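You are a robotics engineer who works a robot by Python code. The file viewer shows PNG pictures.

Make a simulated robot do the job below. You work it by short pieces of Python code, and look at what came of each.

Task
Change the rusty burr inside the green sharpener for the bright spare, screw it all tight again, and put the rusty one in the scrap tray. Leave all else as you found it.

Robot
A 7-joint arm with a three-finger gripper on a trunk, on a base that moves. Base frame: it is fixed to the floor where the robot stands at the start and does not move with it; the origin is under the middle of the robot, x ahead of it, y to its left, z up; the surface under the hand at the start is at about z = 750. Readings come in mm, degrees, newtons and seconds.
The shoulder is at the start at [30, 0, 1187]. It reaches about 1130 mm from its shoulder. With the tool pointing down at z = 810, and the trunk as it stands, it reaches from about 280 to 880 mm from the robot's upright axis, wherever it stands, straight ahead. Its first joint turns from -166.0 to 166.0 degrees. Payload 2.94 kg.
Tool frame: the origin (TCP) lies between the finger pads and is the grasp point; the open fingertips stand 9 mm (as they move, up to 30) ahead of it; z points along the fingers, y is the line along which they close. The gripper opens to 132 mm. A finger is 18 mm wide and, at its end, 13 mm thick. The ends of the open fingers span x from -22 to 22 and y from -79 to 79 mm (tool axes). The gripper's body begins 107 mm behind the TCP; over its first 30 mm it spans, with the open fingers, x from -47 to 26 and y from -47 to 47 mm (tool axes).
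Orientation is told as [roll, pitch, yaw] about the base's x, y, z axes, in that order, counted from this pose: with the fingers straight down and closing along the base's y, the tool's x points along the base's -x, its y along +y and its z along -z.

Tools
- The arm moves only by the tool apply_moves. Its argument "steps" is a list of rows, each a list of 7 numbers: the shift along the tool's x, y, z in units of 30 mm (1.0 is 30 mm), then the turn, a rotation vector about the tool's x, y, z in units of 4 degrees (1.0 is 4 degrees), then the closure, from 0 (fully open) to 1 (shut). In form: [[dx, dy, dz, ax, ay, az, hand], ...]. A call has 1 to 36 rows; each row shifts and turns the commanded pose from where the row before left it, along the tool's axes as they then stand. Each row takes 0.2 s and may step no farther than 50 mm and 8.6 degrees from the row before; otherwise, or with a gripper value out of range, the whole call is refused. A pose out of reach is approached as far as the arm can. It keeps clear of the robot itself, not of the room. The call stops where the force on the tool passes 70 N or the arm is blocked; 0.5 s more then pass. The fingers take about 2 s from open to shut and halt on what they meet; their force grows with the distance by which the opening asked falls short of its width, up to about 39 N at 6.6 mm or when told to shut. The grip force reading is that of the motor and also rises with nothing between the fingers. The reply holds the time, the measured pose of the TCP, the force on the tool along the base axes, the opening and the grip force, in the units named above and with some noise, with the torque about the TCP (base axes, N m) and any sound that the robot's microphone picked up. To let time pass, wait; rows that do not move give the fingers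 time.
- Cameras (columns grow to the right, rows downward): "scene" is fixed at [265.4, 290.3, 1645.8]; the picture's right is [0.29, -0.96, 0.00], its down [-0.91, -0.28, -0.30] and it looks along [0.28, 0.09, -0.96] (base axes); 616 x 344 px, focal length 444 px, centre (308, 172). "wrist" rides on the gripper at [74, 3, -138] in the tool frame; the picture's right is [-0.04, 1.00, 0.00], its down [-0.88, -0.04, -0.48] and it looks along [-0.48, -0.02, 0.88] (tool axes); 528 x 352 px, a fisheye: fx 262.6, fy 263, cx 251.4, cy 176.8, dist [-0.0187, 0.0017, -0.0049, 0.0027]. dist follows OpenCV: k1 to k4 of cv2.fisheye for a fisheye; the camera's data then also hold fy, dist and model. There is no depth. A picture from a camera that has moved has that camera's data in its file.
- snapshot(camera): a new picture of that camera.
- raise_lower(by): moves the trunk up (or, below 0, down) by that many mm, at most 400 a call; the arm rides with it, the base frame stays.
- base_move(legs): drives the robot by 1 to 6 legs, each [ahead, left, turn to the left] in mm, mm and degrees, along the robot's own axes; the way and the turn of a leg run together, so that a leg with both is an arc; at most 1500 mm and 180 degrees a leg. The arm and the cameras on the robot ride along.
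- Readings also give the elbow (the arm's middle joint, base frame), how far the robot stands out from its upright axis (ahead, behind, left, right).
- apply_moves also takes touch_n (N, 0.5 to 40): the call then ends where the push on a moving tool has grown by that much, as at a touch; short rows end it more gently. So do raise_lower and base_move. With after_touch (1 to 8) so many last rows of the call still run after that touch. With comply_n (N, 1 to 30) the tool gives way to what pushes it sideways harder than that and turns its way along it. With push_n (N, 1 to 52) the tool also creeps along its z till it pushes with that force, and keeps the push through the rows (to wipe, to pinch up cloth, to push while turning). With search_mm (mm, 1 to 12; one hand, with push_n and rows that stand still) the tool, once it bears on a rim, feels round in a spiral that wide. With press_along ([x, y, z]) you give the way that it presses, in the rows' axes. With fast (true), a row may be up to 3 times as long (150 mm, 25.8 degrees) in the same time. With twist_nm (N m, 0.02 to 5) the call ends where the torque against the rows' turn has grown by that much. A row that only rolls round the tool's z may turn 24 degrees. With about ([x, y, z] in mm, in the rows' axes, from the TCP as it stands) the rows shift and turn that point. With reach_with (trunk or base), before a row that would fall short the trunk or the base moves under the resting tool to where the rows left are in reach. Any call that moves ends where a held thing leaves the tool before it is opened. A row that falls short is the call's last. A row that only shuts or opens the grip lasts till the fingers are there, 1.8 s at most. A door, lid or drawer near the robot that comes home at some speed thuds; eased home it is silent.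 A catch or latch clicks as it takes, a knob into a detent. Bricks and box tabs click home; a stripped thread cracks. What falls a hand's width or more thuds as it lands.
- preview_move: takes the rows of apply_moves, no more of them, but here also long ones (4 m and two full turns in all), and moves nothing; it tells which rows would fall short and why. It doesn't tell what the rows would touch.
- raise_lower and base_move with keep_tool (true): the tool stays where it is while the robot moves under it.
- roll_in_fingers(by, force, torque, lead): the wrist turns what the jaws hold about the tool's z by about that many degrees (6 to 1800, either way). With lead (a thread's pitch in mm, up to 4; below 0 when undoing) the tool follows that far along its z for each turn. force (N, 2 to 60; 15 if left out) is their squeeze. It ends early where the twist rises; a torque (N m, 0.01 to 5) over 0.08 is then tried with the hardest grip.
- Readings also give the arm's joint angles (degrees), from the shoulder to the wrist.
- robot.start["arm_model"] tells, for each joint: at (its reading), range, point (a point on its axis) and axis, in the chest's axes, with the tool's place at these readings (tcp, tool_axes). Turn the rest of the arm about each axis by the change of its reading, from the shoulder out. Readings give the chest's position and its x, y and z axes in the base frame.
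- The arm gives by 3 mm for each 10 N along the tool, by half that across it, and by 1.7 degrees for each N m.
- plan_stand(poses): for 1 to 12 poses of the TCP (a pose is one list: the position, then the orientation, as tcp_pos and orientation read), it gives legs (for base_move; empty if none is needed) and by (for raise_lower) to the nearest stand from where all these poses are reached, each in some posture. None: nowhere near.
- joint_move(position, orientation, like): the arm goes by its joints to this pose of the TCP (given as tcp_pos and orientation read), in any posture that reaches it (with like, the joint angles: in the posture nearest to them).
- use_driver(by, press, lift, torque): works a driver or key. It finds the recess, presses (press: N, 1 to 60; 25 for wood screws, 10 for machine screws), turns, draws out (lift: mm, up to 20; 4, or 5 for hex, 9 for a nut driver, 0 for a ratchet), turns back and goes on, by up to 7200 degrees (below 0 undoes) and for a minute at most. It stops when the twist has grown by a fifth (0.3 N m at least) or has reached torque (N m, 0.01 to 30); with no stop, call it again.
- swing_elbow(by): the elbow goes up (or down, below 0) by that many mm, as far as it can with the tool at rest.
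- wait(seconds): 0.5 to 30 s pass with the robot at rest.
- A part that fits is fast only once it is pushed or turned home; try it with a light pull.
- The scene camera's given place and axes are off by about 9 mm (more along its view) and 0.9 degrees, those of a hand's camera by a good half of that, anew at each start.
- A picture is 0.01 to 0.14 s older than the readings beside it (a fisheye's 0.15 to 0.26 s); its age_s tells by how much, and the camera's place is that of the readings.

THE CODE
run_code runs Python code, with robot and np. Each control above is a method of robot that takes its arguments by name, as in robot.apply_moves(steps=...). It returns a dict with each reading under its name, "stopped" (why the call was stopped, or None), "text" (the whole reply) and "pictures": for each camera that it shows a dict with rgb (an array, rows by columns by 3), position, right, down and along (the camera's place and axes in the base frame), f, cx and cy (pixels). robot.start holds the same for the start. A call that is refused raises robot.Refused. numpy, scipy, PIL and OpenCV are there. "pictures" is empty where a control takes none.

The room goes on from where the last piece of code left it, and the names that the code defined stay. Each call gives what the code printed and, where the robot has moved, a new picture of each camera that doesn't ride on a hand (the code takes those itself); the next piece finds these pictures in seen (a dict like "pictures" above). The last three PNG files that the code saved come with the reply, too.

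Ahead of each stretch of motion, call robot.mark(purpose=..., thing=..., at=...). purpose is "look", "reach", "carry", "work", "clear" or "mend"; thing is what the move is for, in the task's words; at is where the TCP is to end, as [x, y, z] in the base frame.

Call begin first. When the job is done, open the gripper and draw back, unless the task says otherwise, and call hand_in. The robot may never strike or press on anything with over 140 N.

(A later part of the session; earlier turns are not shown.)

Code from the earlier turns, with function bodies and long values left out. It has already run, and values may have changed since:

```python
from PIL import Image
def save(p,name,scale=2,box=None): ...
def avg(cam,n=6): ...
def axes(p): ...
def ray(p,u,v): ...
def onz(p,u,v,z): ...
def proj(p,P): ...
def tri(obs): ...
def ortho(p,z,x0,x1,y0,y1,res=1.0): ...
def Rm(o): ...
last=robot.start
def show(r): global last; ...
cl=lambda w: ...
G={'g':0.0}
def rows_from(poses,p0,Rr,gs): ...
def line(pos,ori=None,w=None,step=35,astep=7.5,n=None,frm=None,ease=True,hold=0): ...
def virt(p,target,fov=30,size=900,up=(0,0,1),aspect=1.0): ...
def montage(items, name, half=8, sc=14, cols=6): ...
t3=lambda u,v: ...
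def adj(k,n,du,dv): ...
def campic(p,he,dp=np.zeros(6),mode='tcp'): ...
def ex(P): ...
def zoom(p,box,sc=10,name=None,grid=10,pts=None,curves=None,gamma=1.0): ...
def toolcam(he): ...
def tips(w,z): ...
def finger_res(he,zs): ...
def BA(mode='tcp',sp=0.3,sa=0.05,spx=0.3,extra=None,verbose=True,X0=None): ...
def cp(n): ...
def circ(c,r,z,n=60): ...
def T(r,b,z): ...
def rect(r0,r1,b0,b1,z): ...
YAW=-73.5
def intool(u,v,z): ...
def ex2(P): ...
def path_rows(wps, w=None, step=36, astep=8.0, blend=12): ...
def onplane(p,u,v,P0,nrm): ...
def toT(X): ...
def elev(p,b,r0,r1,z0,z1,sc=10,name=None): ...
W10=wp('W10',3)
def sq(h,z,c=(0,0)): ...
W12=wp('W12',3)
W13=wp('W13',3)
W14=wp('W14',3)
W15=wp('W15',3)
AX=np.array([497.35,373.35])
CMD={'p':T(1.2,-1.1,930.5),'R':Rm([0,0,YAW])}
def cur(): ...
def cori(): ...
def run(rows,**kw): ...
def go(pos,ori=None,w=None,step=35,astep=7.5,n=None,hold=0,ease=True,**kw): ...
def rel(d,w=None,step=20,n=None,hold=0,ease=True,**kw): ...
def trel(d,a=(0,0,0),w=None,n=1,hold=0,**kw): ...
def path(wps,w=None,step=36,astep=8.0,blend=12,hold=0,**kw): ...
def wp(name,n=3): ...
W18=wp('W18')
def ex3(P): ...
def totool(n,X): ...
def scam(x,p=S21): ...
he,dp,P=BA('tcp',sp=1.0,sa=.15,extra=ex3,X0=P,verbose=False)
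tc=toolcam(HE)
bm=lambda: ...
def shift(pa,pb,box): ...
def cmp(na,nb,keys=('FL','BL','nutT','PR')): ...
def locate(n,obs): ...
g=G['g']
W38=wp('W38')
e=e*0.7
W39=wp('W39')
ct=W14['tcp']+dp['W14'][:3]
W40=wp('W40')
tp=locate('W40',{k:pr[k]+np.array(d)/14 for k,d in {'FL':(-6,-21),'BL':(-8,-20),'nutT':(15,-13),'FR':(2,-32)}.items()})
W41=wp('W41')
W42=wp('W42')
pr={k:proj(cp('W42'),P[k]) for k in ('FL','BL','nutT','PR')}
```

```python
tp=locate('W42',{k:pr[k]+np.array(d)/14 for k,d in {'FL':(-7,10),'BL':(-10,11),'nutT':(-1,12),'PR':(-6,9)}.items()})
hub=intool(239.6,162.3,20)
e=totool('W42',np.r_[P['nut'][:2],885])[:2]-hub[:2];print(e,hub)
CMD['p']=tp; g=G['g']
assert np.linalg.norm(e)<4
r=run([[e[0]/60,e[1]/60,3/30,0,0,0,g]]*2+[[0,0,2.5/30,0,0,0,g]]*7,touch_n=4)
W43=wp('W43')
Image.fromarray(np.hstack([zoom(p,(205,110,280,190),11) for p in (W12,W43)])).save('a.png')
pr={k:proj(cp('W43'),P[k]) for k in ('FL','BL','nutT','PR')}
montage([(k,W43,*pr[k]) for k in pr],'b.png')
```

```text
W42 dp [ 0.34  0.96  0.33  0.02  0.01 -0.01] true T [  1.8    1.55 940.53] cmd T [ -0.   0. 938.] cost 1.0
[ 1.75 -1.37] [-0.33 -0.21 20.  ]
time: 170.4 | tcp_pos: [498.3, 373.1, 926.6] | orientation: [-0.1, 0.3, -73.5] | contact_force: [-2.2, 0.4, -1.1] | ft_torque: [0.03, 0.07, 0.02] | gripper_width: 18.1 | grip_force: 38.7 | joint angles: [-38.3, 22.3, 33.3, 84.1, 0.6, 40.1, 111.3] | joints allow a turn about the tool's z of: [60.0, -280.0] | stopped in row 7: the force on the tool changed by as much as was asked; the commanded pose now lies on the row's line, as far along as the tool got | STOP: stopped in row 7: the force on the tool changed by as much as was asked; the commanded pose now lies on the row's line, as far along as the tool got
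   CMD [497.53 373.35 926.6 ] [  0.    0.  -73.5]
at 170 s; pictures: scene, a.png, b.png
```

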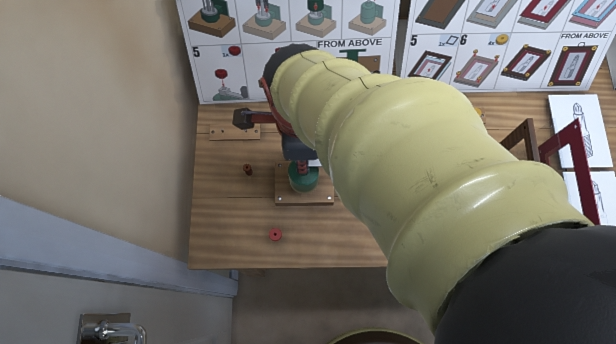

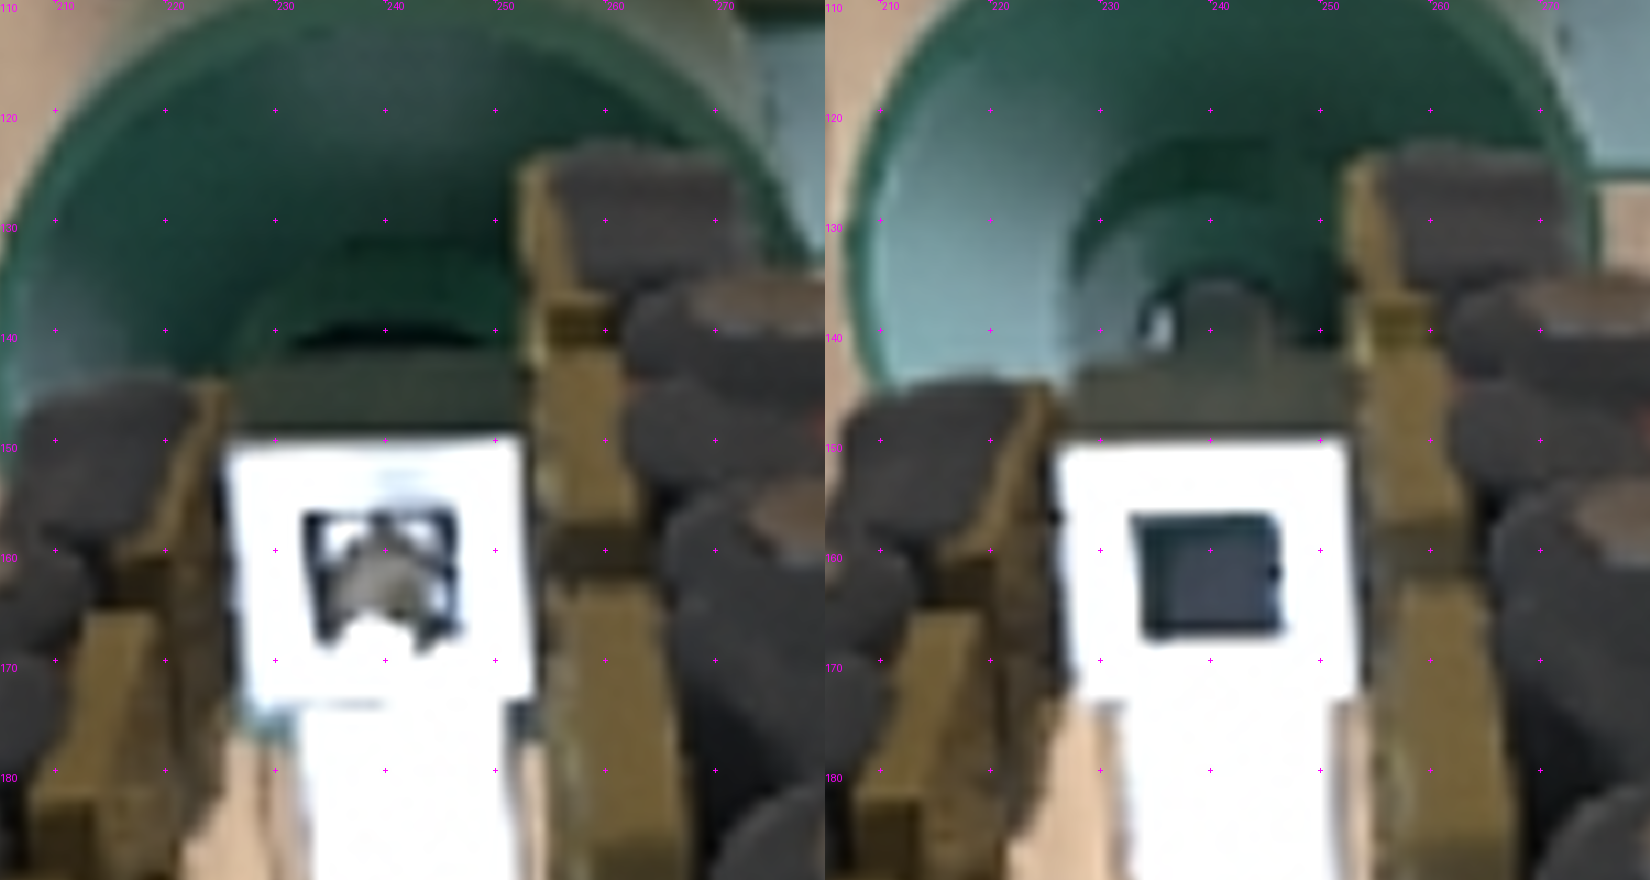

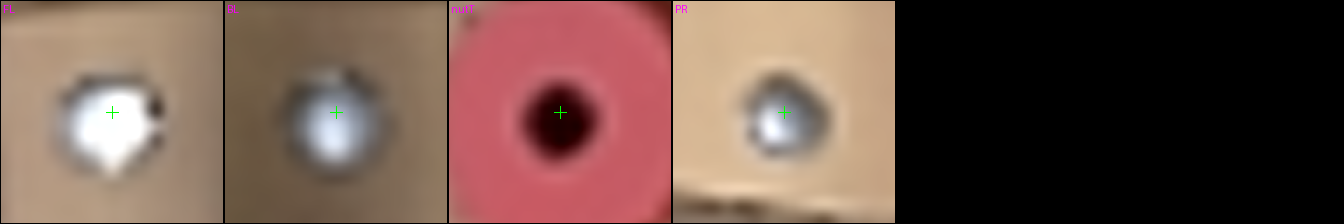

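```python
tp=locate('W43',{k:pr[k]+np.array(d)/14 for k,d in {'FL':(-2,11),'BL':(-1,12),'nutT':(0,8),'PR':(0,4)}.items()})
e=totool('W43',np.r_[P['nut'][:2],885])[:2]-hub[:2];print(e,hub,W43['position'],W12['position'])
print(intool(240.3,141.3,tp[2]-867.5))
zoom(W43,(200,95,280,175),12,'a.png',gamma=.7,curves=[proj(tc,circ(hub,11,tp[2]-867.5)),proj(tc,circ(hub,5.5,tp[2]-867.5)),proj(tc,circ(hub,28,tp[2]-851.5)),proj(tc,sq(9,34,hub)),proj(tc,sq(9,20,hub))])
```

```text
W43 dp [-0.09  0.7  -0.25 -0.    0.01 -0.02] true T [ -0.19   0.95 926.35] cmd T [  0.05   0.17 926.6 ] cost 0.9
[-0.15 -0.81] [-0.33 -0.21 20.  ] [ 479.5  445.6 1064.3] [ 477.1  445.  1039.3]
[-0.8  -1.37 58.85]
at 170 s; pictures: a.png
```

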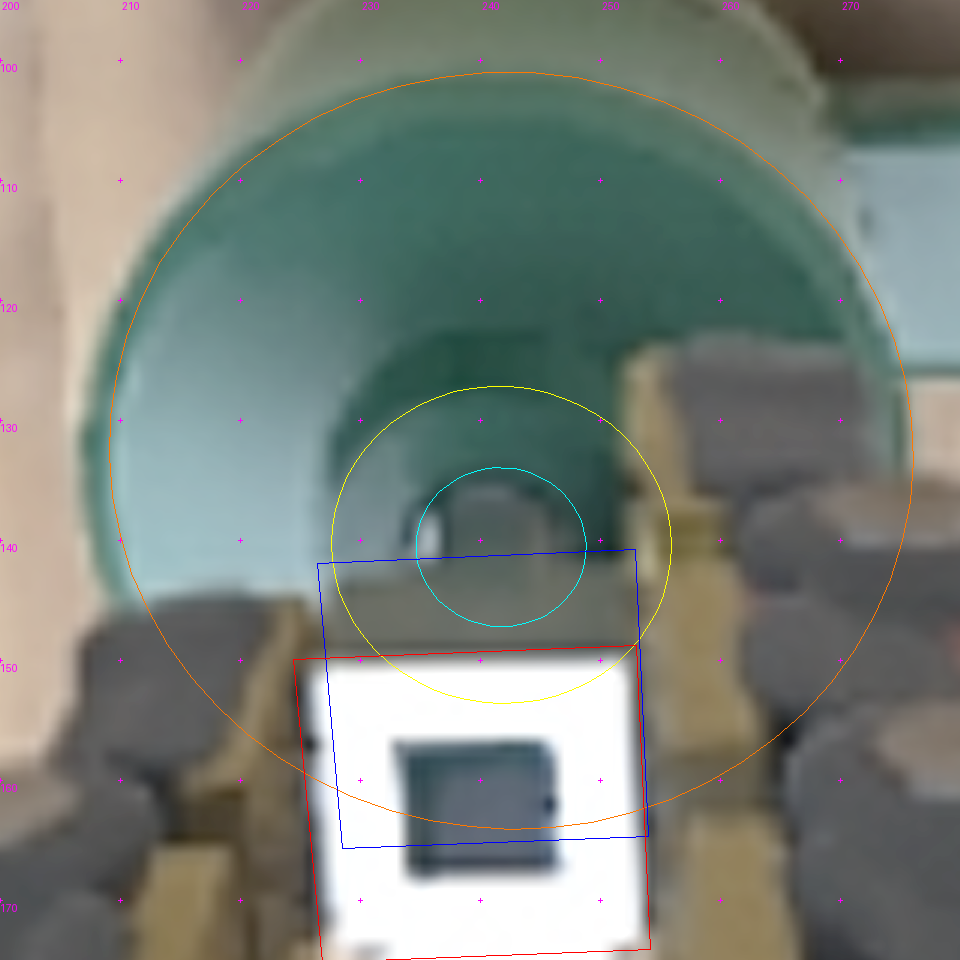

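```python
CMD['p']=tp
r=run([[0,-1.3/30,0,0,0,0,g]]+[[0,0,1.5/30,0,0,0,g]]*19,touch_n=6)
W44=wp('W44')
Image.fromarray(np.hstack([zoom(p,(205,110,280,190),11) for p in (W12,W44)])).save('a.png');print(W44['position'])
pr={k:proj(cp('W44'),P[k]) for k in ('FL','BL','nutT','PR')}
montage([(k,W44,*pr[k]) for k in pr],'b.png')
```

```text
time: 173.4 | tcp_pos: [497.4, 374.2, 915.5] | orientation: [-0.1, 0.6, -73.4] | contact_force: [-1.9, 1.9, -2.0] | ft_torque: [0.13, 0.01, 0.02] | gripper_width: 18.1 | grip_force: 38.3 | joint angles: [-38.3, 23.0, 33.8, 84.0, 1.1, 38.8, 110.8] | joints allow a turn about the tool's z of: [60.0, -280.0] | stopped in row 12: the force on the tool changed by as much as was asked; the commanded pose now lies on the row's line, as far along as the tool got | STOP: stopped in row 12: the force on the tool changed by as much as was asked; the commanded pose now lies on the row's line, as far along as the tool got
   CMD [496.96 373.43 915.5 ] [  0.    0.  -73.5]
[ 479.4  444.3 1053.3]
at 173 s; pictures: scene, a.png, b.png
```

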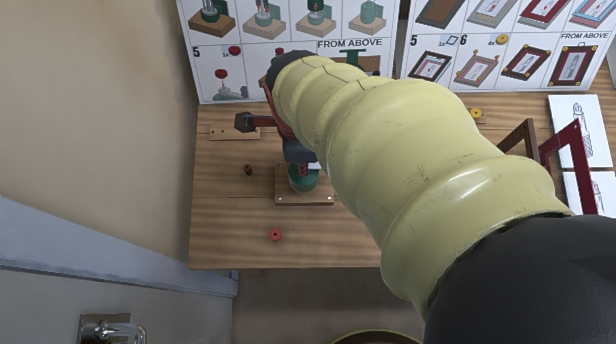

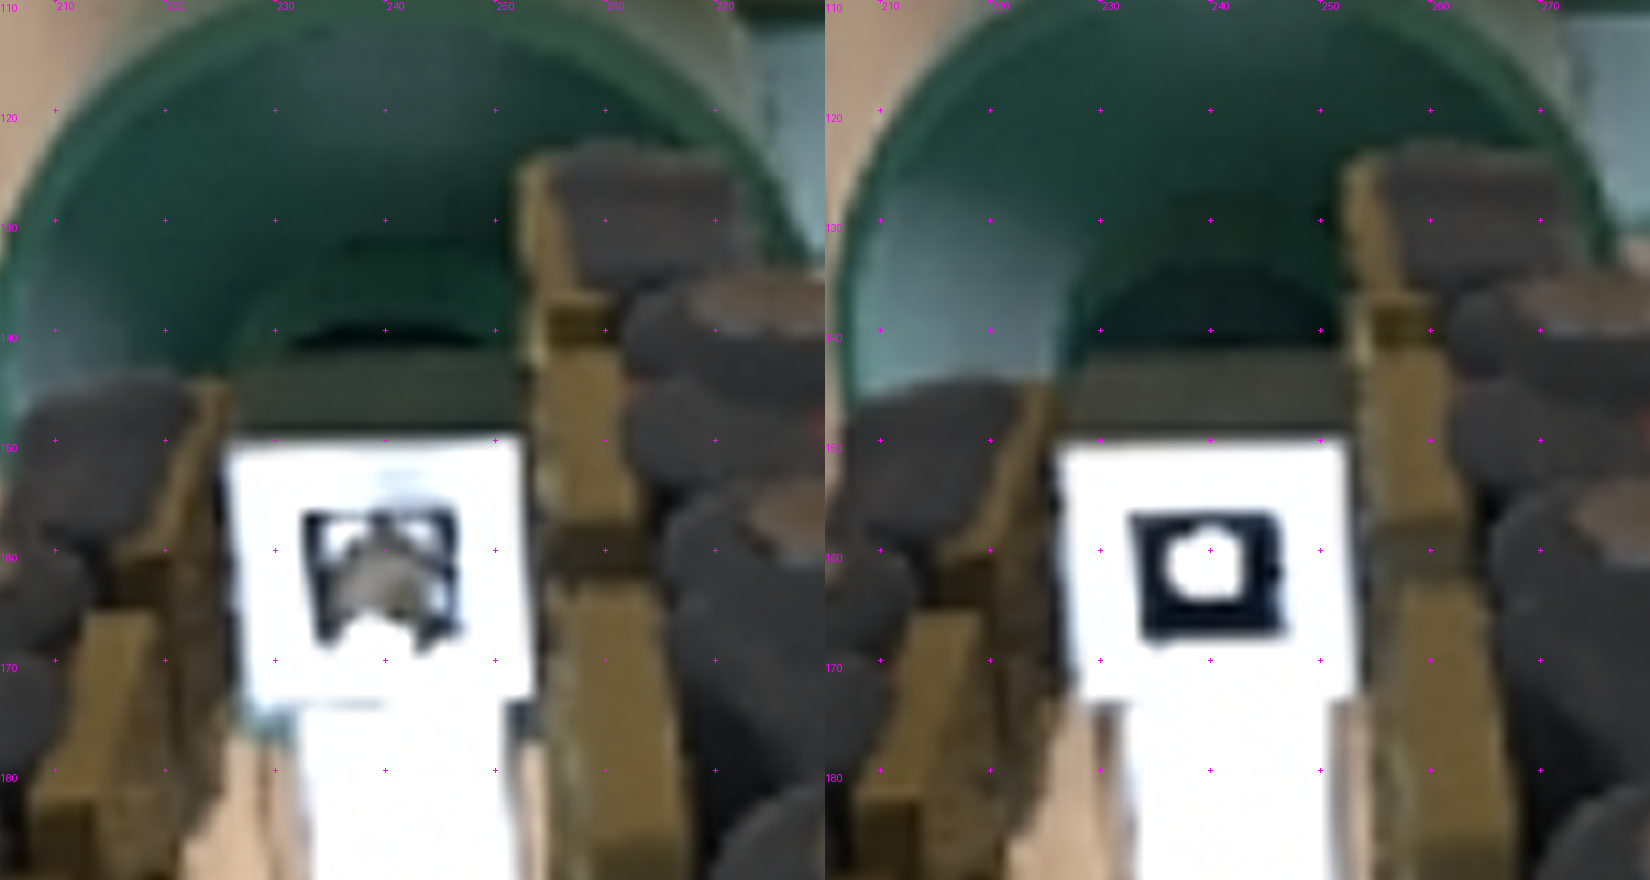

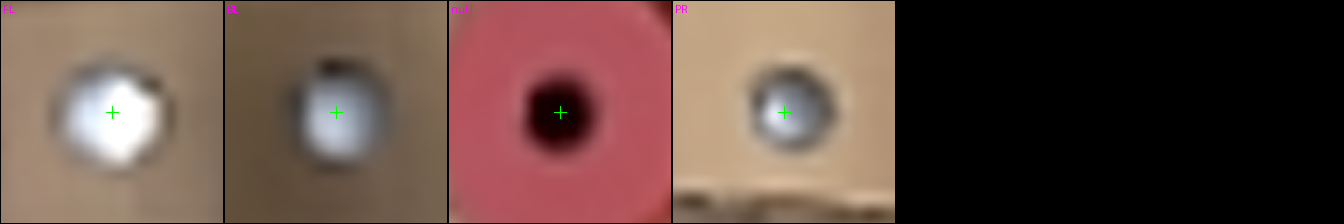

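```python
robot.mark(purpose='work',thing='crank, pressed home on the square spindle',at=[*AX,902])
r=show(robot.apply_moves(steps=[[0]*6+[g]]*10,push_n=9,search_mm=2))
W45=wp('W45')
Image.fromarray(np.hstack([zoom(p,(205,110,280,260),8) for p in (W12,W45)])).save('a.png');print(W45['position'])
```

```text
time: 191.8 | tcp_pos: [496.3, 375.5, 903.9] | orientation: [0.6, -1.6, -72.8] | contact_force: [3.2, -3.4, 5.5] | mean force: [-1.53, 1.4, 6.16] | ft_torque: [-0.06, -0.01, 0.0] | gripper_width: 18.1 | grip_force: 38.5 | joint angles: [-39.7, 24.1, 34.2, 83.3, -2.7, 38.2, 114.6] | joints allow a turn about the tool's z of: [50.0, -280.0] | the tool went since the first touch: [-1.1, 1.2, -0.1] | STOP: None
[ 473.1  451.  1039.7]
at 192 s; pictures: scene, a.png
```

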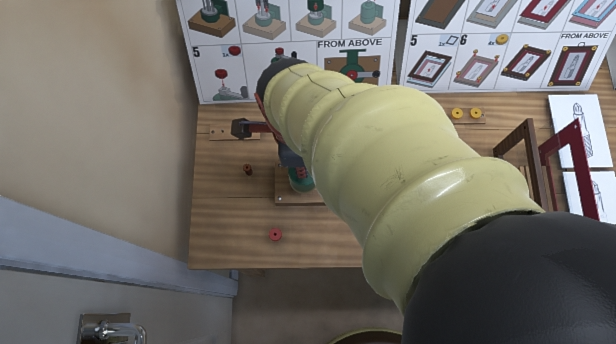

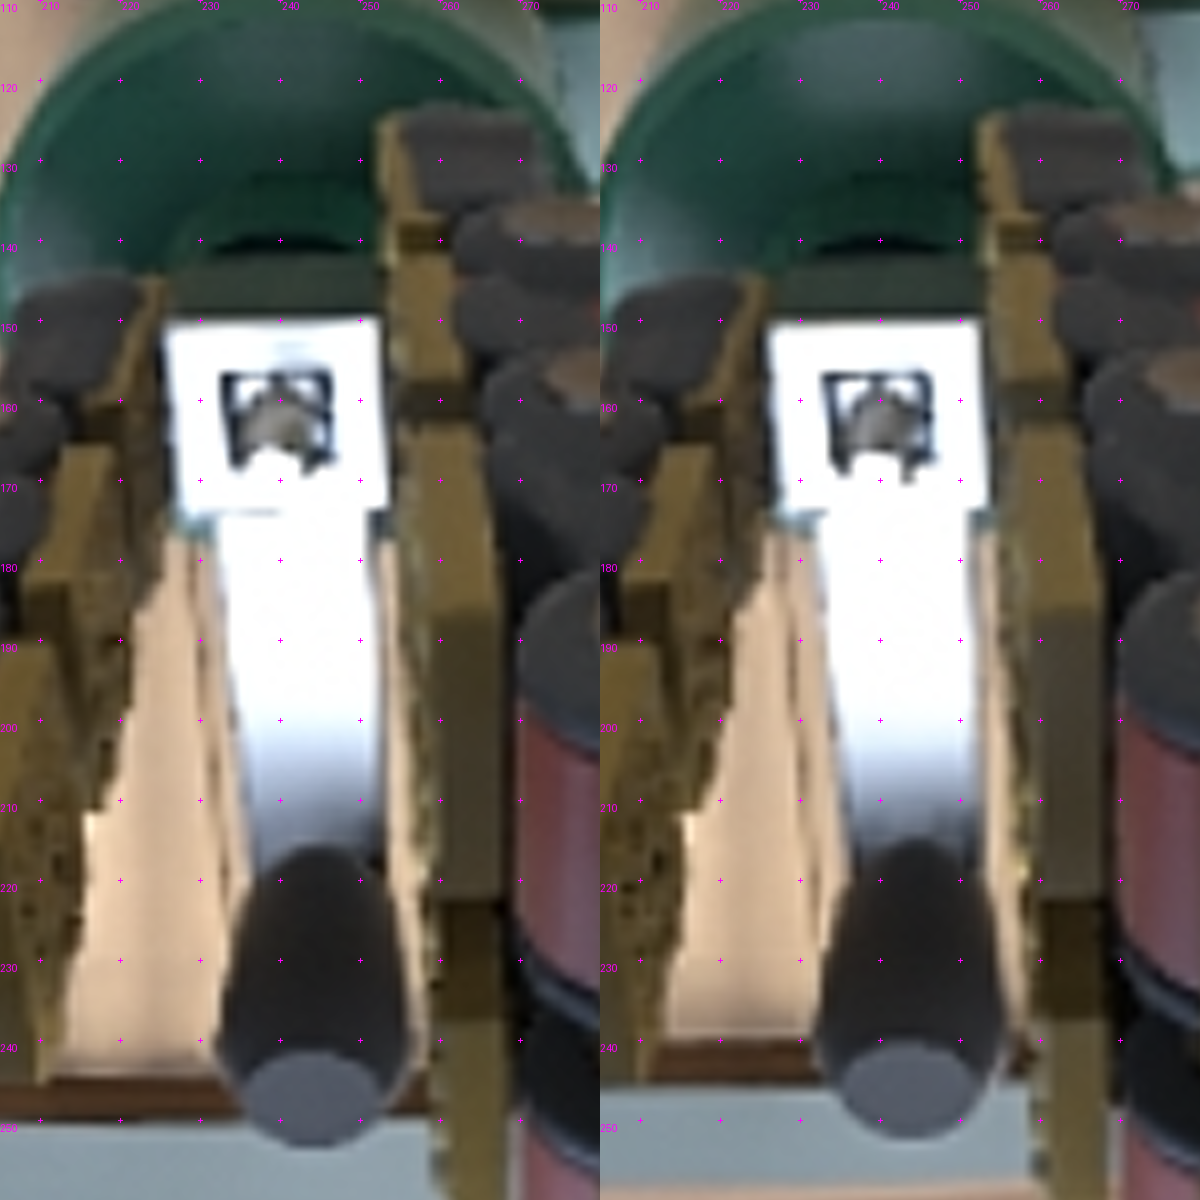

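```python
robot.mark(purpose='clear',thing='crank',at=[*AX,945])
G['g']=cl(40);g=G['g']
r=show(robot.apply_moves(steps=[[0]*6+[g]]+[[0,0,-7/30,0,0,0,g],[0,0,-14/30,0,0,0,g],[0,0,-14/30,0,0,0,g],[0,0,-10/30,0,0,0,g]]))
W46=wp('W46')
Image.fromarray(np.hstack([zoom(p,(205,95,280,245),8) for p in (W10,W46)])).save('a.png');print(W46['position'])
pr={k:proj(cp('W46'),P[k]) for k in ('FL','BL','nutT','PR','knob')}
montage([(k,W46,*pr[k]) for k in pr],'b.png')
```

```text
time: 194.6 | tcp_pos: [492.1, 377.0, 946.9] | orientation: [0.4, -1.7, -73.3] | contact_force: [-0.1, -0.7, 1.0] | ft_torque: [0.02, -0.01, -0.01] | gripper_width: 40.4 | grip_force: 0.0 | joint angles: [-39.9, 20.8, 32.6, 84.5, -2.5, 42.2, 115.0] | joints allow a turn about the tool's z of: [50.0, -280.0] | STOP: None
[ 471.4  452.6 1080.6]
at 195 s; pictures: scene, a.png, b.png
```

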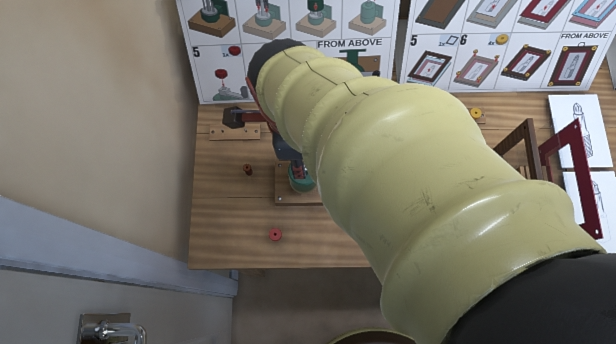

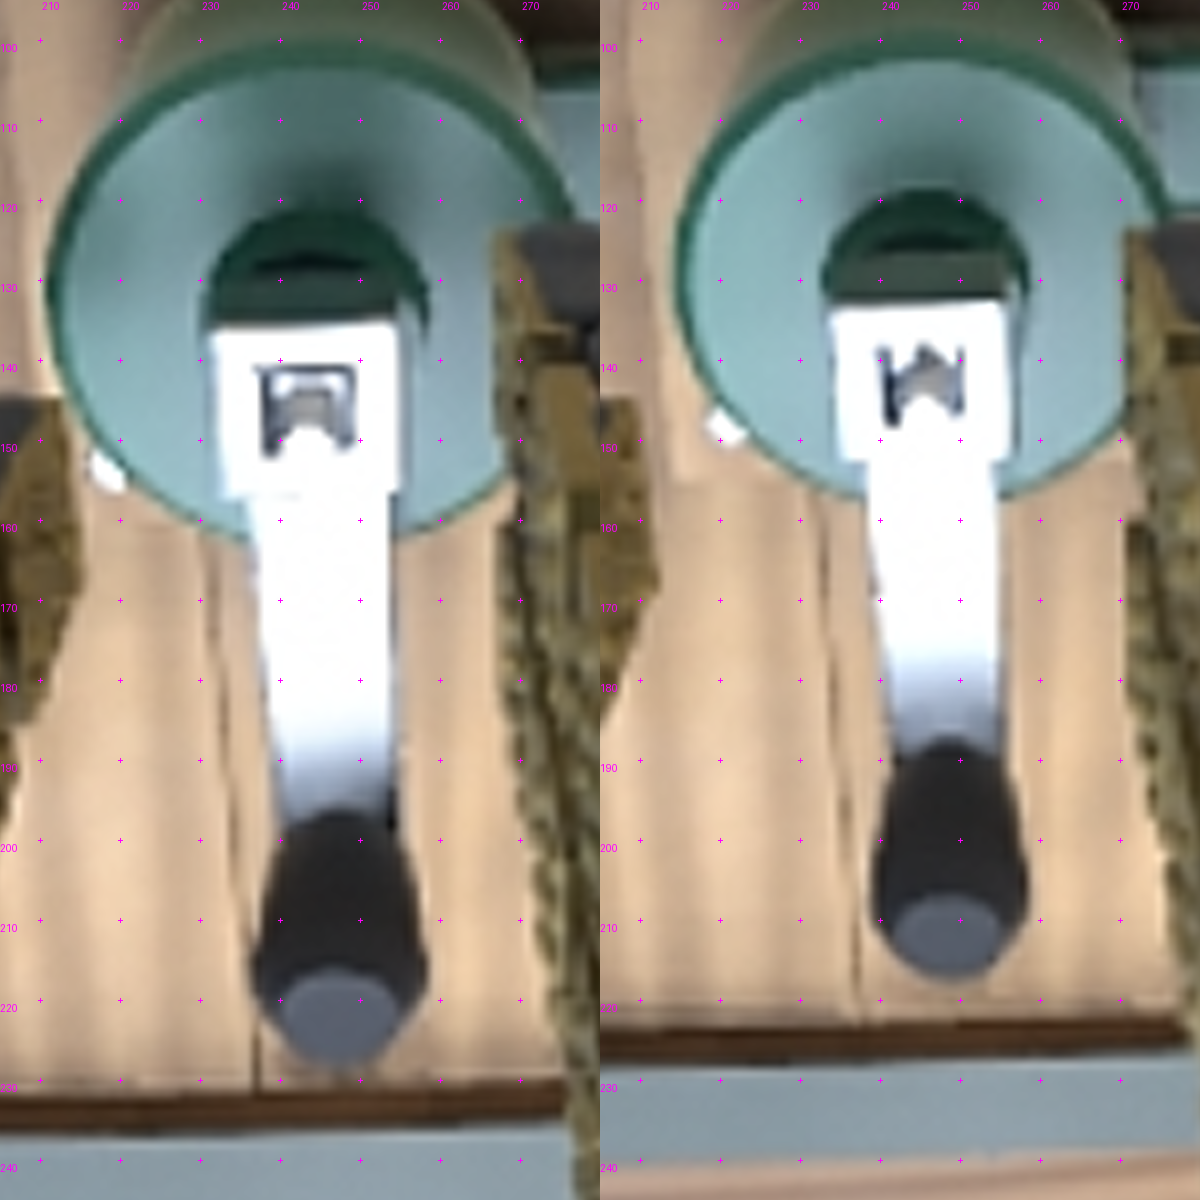

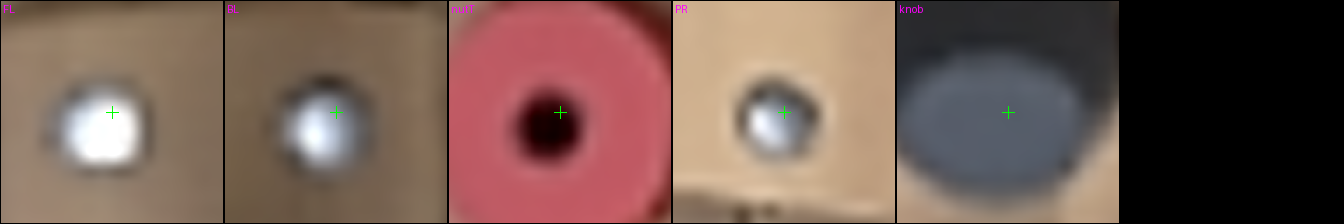

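```python
tp=locate('W46',{k:pr[k]+np.array(d)/14 for k,d in {'FL':(-13,15),'BL':(-11,13),'nutT':(-12,14),'PR':(-7,7),'knob':(-17,10)}.items()})
CMD['p']=tp;CMD['R']=Rm([0.35,-1.75,-73.3])
nt=P['nutT']
robot.mark(purpose='reach',thing='red nut',at=[*nt[:2],785])
r=path([(T(-40,-70,940),[0,0,-30]),([*nt[:2],880],[0,0,25]),([*nt[:2],806],[0,0,61.5])],blend=14,hold=2)
W47=wp('W47')
pr={k:proj(cp('W47'),P[k]) for k in ('FR','BR','BL','nutT')}
montage([(k,W47,*pr[k]) for k in pr],'b.png',half=10,cols=4)
Image.fromarray(np.hstack([elev(cp(n),0,-30,40,840,900,11) for n in ('W7','W47')])).save('c.png')
```

```text
W46 dp [ 0.73  1.09 -0.1   0.02  0.01 -0.01] true T [ -5.83  -3.   946.8 ] cmd T [ -0.19  -0.35 915.5 ] cost 2.1
time: 198.8 | tcp_pos: [377.2, 401.2, 805.4] | orientation: [0.2, -0.2, 61.2] | contact_force: [-1.0, -0.1, -0.3] | mean force: [0.23, 0.24, -0.16] | ft_torque: [-0.01, 0.0, -0.01] | gripper_width: 40.4 | grip_force: 0.0 | joint angles: [-48.8, 25.4, 42.0, 88.5, 0.3, 23.8, -12.7] | joints allow a turn about the tool's z of: [180.0, -160.0] | STOP: None
   CMD [379.93 399.64 806.  ] [ 0.   0.  61.5]
at 199 s; pictures: scene, b.png, c.png
```

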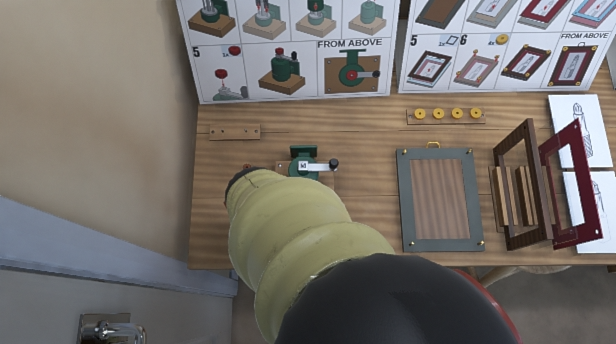

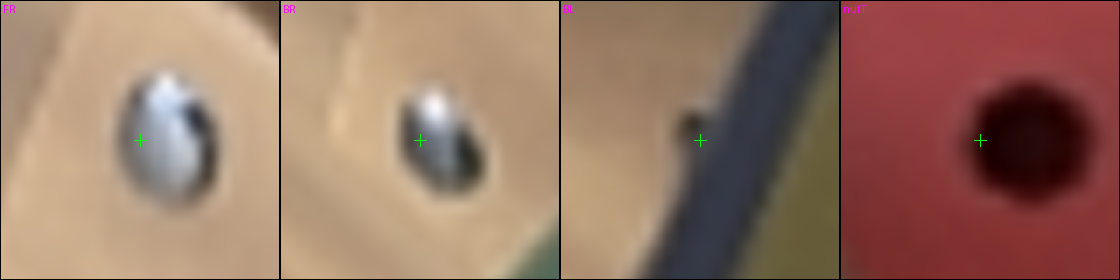

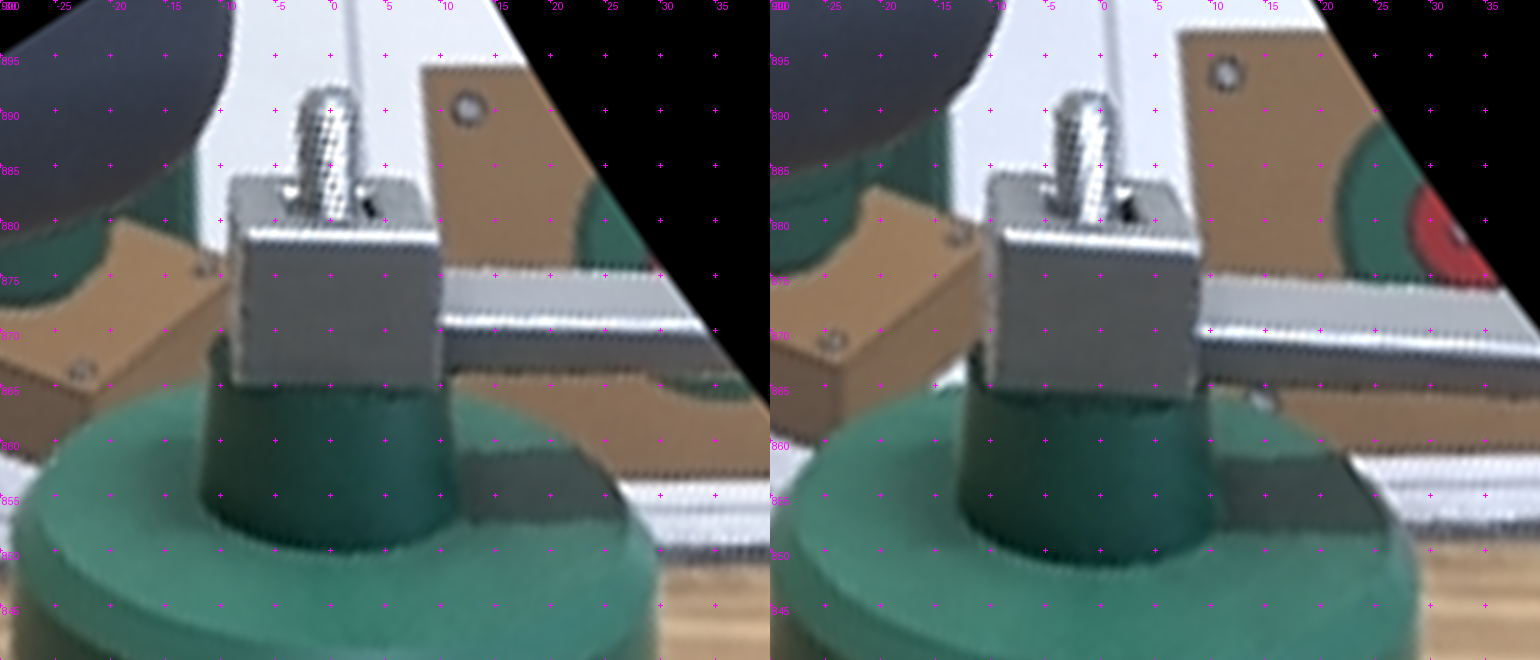

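```python
tp=locate('W47',{k:pr[k]+np.array(d)/14 for k,d in {'FR':(28,2),'BR':(22,3),'nutT':(50,2)}.items()})
CMD['p']=tp
r=go([*nt[:2],785],w=36,step=11,hold=2)
W48=wp('W48')
zoom(W48,(200,115,285,200),10,'a.png',curves=[proj(tc,circ([0,.3],12.5,21)),proj(tc,circ([0,.3],3,21)),proj(tc,circ([0,.3],12.5,35.5))]);print(W48['position'])
```

```text
W47 dp [ 2.07 -1.31 -0.3   0.01 -0.01 -0.01] true T [ -58.81 -105.78  805.1 ] cmd T [ -58.39 -105.21  806.  ] cost 2.5
time: 200.0 | tcp_pos: [380.7, 400.6, 782.1] | orientation: [-0.2, -0.4, 61.2] | contact_force: [-0.4, -0.4, -0.3] | mean force: [0.1, 0.46, -0.31] | ft_torque: [0.02, 0.0, 0.0] | gripper_width: 36.3 | grip_force: 0.1 | joint angles: [-48.8, 27.6, 42.7, 87.2, -0.3, 21.8, -12.1] | joints allow a turn about the tool's z of: [180.0, -160.0] | STOP: None
   CMD [379.93 399.64 785.  ] [ 0.   0.  61.5]
[339.1 336.3 919.7]
at 200 s; pictures: scene, a.png
```

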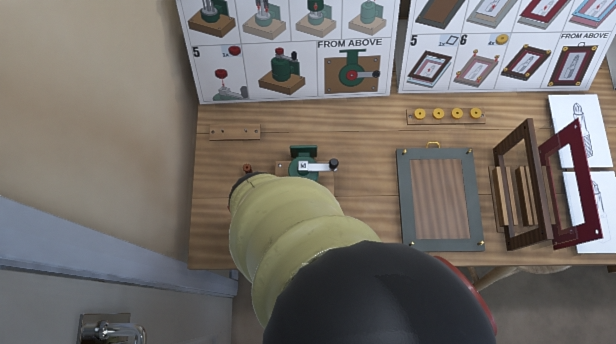

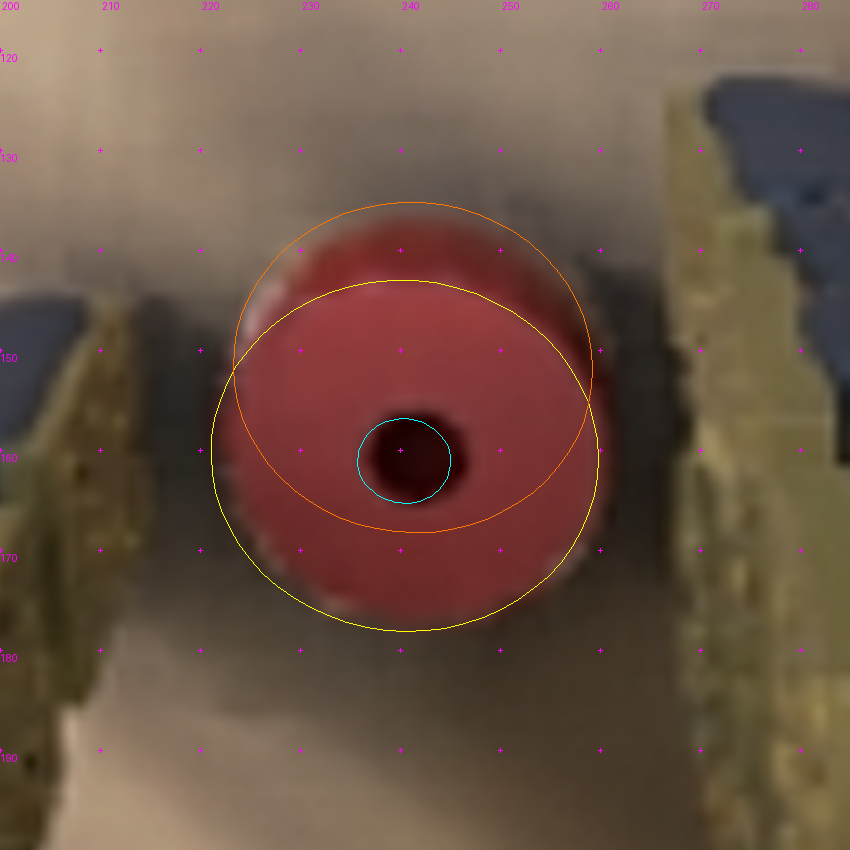

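```python
CMD['p'][2]=783.2
G['g']=1.0;g=1.0
r=trel([0.6,0.7,-1.5],hold=5)
CMD['p'][:2]=nt[:2]
W49=wp('W49')
robot.mark(purpose='carry',thing='red nut, onto the spindle',at=[*AX,927])
r=path([([*nt[:2],890],[0,0,90]),(T(-35,-62,950),[0,0,122]),(T(0,0,940),[0,0,151.5])],blend=18,hold=2)
W50=wp('W50');save(W50,'c.png',2)
pr={k:proj(cp('W50'),P[k]) for k in ('FR','BR','BL','knob','PR','PL','fc2')}
montage([(k,W50,*pr[k]) for k in pr],'b.png',half=10,cols=4)
zoom(W50,(200,105,285,190),10,'a.png',curves=[proj(tc,circ([0,.3],12.5,21)),proj(tc,circ([0,.3],3,21))]);print(W49['position'],W50['position'])
```

```text
time: 201.2 | tcp_pos: [378.9, 400.1, 784.7] | orientation: [-0.2, -0.3, 61.2] | contact_force: [0.3, 0.5, -0.5] | mean force: [-0.03, -0.11, 0.15] | ft_torque: [0.03, -0.02, 0.0] | gripper_width: 24.6 | grip_force: 38.6 | joint angles: [-48.9, 27.3, 42.7, 87.5, -0.3, 21.8, -12.0] | joints allow a turn about the tool's z of: [180.0, -160.0] | STOP: None
   CMD [379.03 399.45 784.7 ] [ 0.   0.  61.5]
time: 204.3 | tcp_pos: [496.9, 371.0, 942.1] | orientation: [-0.2, -0.2, 151.3] | contact_force: [-0.2, 0.3, 0.1] | mean force: [0.25, 0.25, -0.08] | ft_torque: [0.03, 0.02, 0.01] | gripper_width: 24.6 | grip_force: 38.8 | joint angles: [-38.4, 20.7, 32.9, 84.6, 0.4, 41.2, -113.2] | joints allow a turn about the tool's z of: [280.0, -60.0] | STOP: None
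   CMD [497.35 373.35 940.  ] [  0.    0.  151.5]
[338.7 336.8 922. ] [ 558.9  333.9 1079.5]
at 204 s; pictures: scene, c.png, b.png, a.png
```

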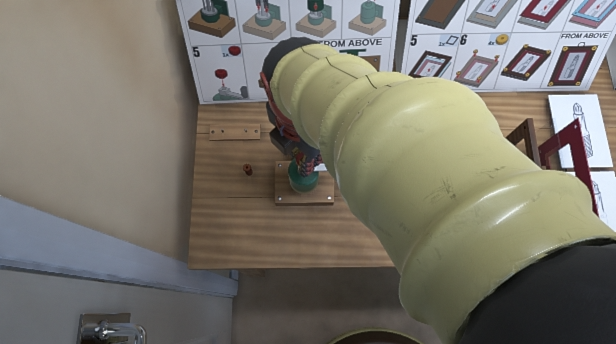

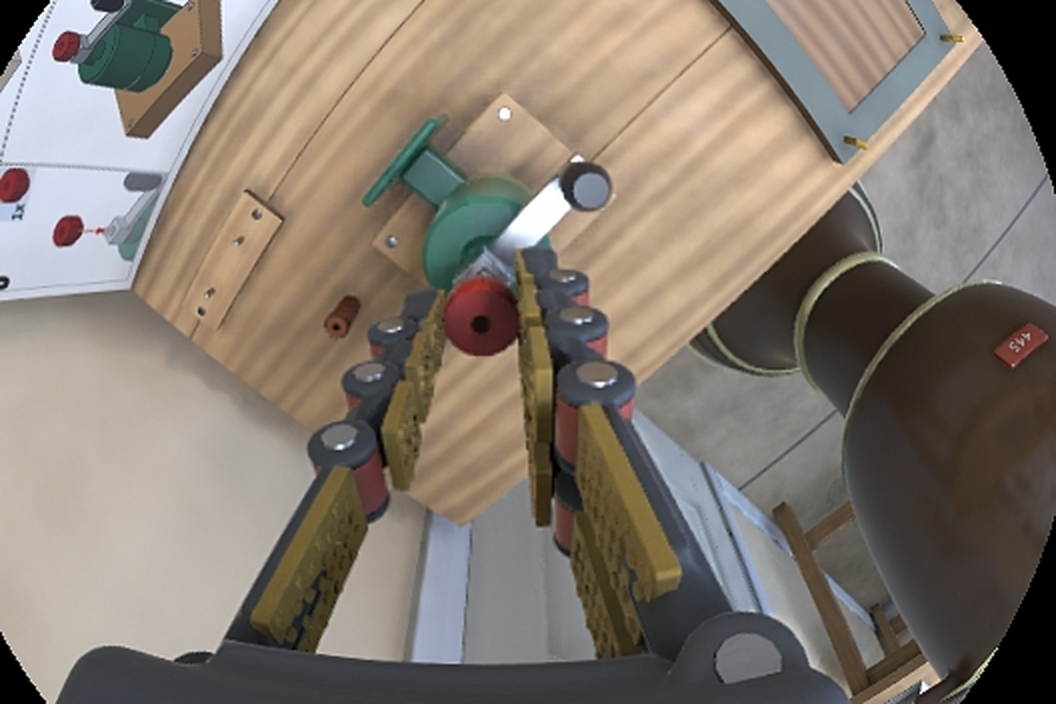

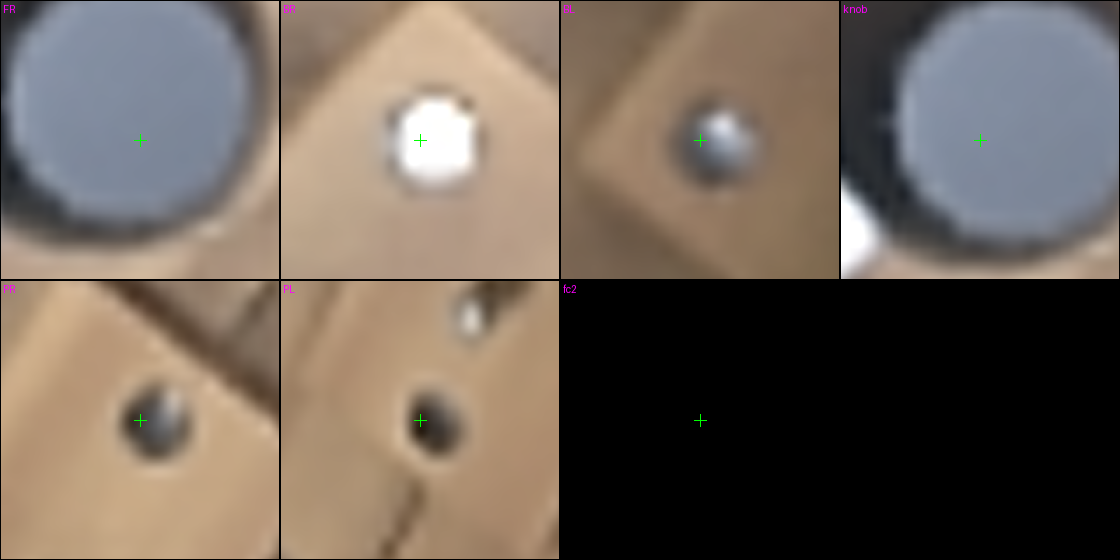

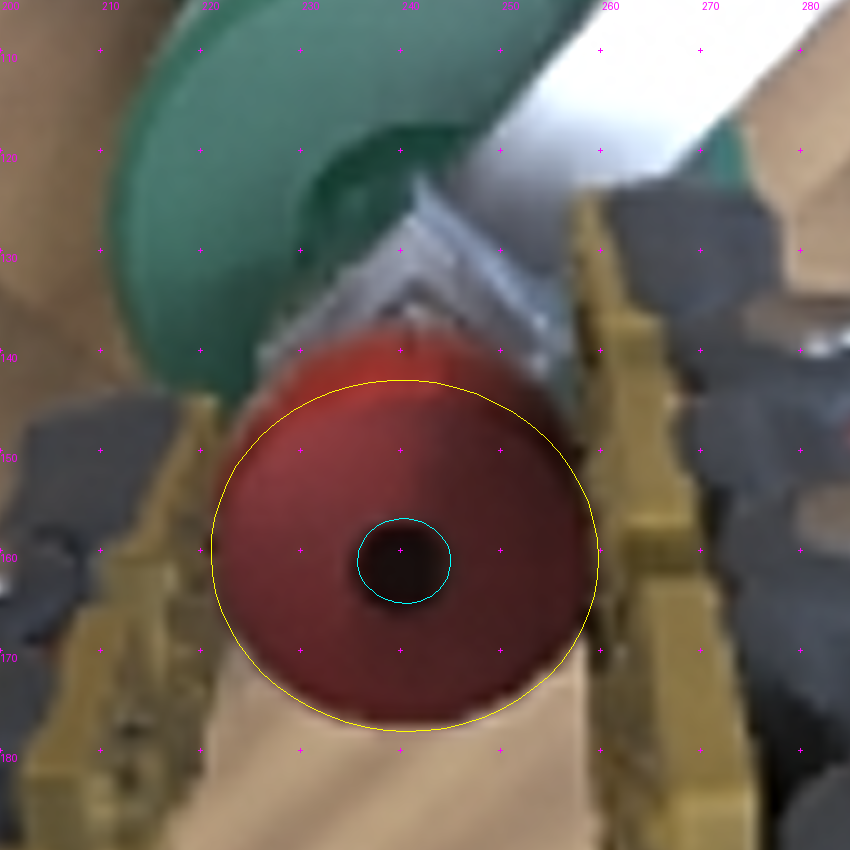

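```python
tp=locate('W50',{k:pr[k]+np.array(d)/14 for k,d in {'BR':(13,0),'BL':(16,2),'PR':(16,2),'PL':(14,3)}.items()})
nh=intool(240.1,161.7,20.7)
e=totool('W50',np.r_[P['nut'][:2],890])[:2]-nh[:2];print(e,nh,intool(241.7,126.3,tp[2]-881.5)-[12.6,0,0],intool(241.8,133,tp[2]-881.5)-[6,0,0])
CMD['p']=tp
assert np.linalg.norm(e)<3
r=run([[e[0]/30,e[1]/30,2/30,0,0,0,g]]+[[0,0,2/30,0,0,0,g]]*4+[[0,0,1.2/30,0,0,0,g]]*10,touch_n=4)
W51=wp('W51')
pr={k:proj(cp('W51'),P[k]) for k in ('BR','BL','PR','PL')}
montage([(k,W51,*pr[k]) for k in pr],'b.png',half=10,cols=4)
zoom(W51,(200,105,285,190),10,'a.png',curves=[proj(tc,circ(nh,28,last['tcp_pos'][2]-851.5)),proj(tc,circ(nh,3,21))]);print(W51['position'])
```

```text
W50 dp [ 0.74  0.83  0.5   0.02 -0.03 -0.07] true T [  1.53  -0.15 942.6 ] cmd T [ -0.   0. 940.] cost 1.3
[-0.61 -0.91] [-0.25  0.09 20.7 ] [-1.94  0.29 61.1 ] [-0.81  0.06 61.1 ]
time: 207.6 | tcp_pos: [497.4, 372.7, 923.4] | orientation: [-0.3, -0.1, 151.3] | contact_force: [2.6, -0.1, -0.6] | ft_torque: [0.0, -0.04, 0.01] | gripper_width: 24.6 | grip_force: 39.3 | joint angles: [-38.5, 22.1, 33.7, 84.2, 0.4, 39.4, -113.0] | joints allow a turn about the tool's z of: [280.0, -60.0] | stopped in row 14: the force on the tool changed by as much as was asked; the commanded pose now lies on the row's line, as far along as the tool got | STOP: stopped in row 14: the force on the tool changed by as much as was asked; the commanded pose now lies on the row's line, as far along as the tool got
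   CMD [497.53 372.93 923.4 ] [  0.    0.  151.5]
[ 559.3  334.4 1060. ]
at 208 s; pictures: scene, b.png, a.png
```

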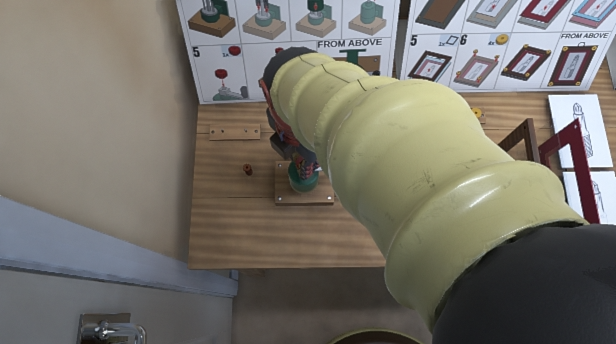

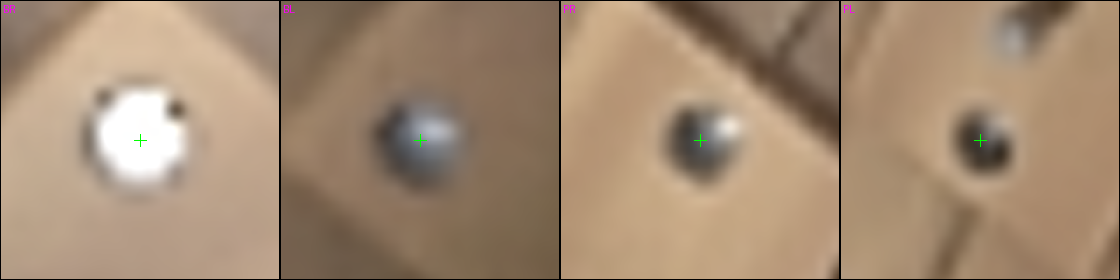

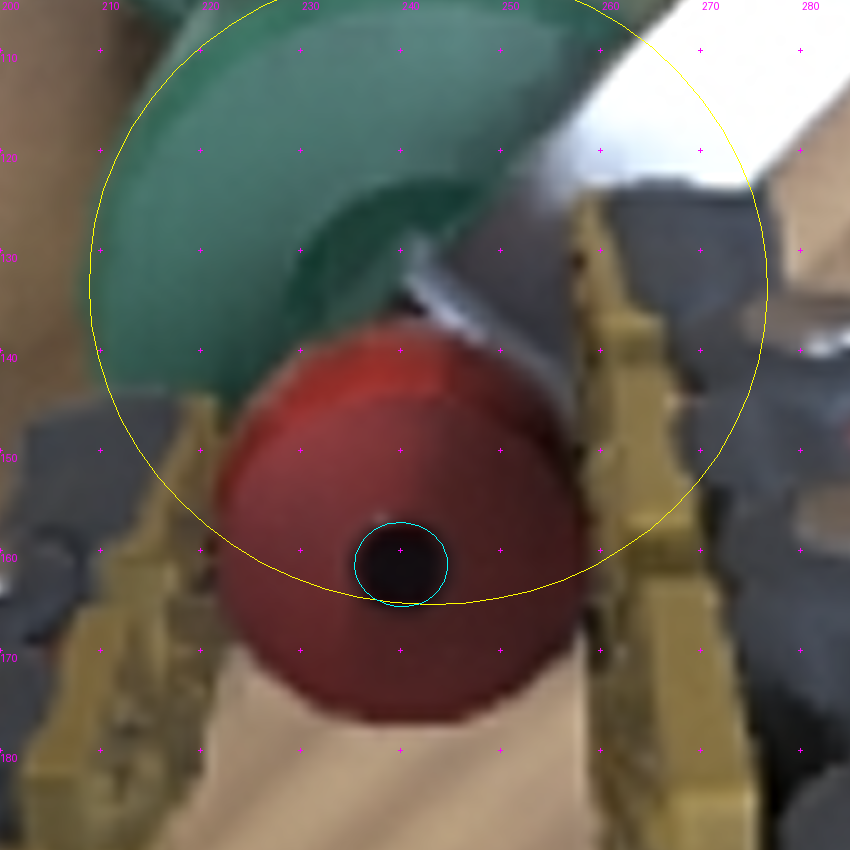

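```python
robot.mark(purpose='work',thing='red nut, screwed tight',at=[*AX,917])
r=run([[0,0,0,0,0,0,g]]*2+[[0,0,0,0,0,2.0,g]]+[[0,0,0,0,0,4.0,g]]*16+[[0,0,0,0,0,1.5,g]],push_n=5,twist_nm=0.2)
W52=wp('W52')
pr={k:proj(cp('W52'),P[k]) for k in ('FL','BL','PR','PL')}
montage([(k,W52,*pr[k]) for k in pr],'b.png',half=10,cols=4)
zoom(W52,(200,105,285,190),10,'a.png',curves=[proj(tc,circ(nh,28,last['tcp_pos'][2]-851.5)),proj(tc,circ(nh,3,21))]);print(W52['position'])
```

```text
time: 212.1 | tcp_pos: [496.5, 374.5, 922.8] | orientation: [0.0, 0.3, -118.8] | contact_force: [0.3, 0.6, 5.3] | ft_torque: [0.0, -0.02, 0.0] | gripper_width: 24.6 | grip_force: 38.9 | joint angles: [-38.6, 22.4, 33.5, 84.2, 0.2, 39.4, 157.2] | joints allow a turn about the tool's z of: [10.0, -330.0] | STOP: None
   CMD [497.53 372.93 923.4 ] [   0.     0.  -118.5]
[ 533.4  436.7 1059.6]
at 212 s; pictures: scene, b.png, a.png
```

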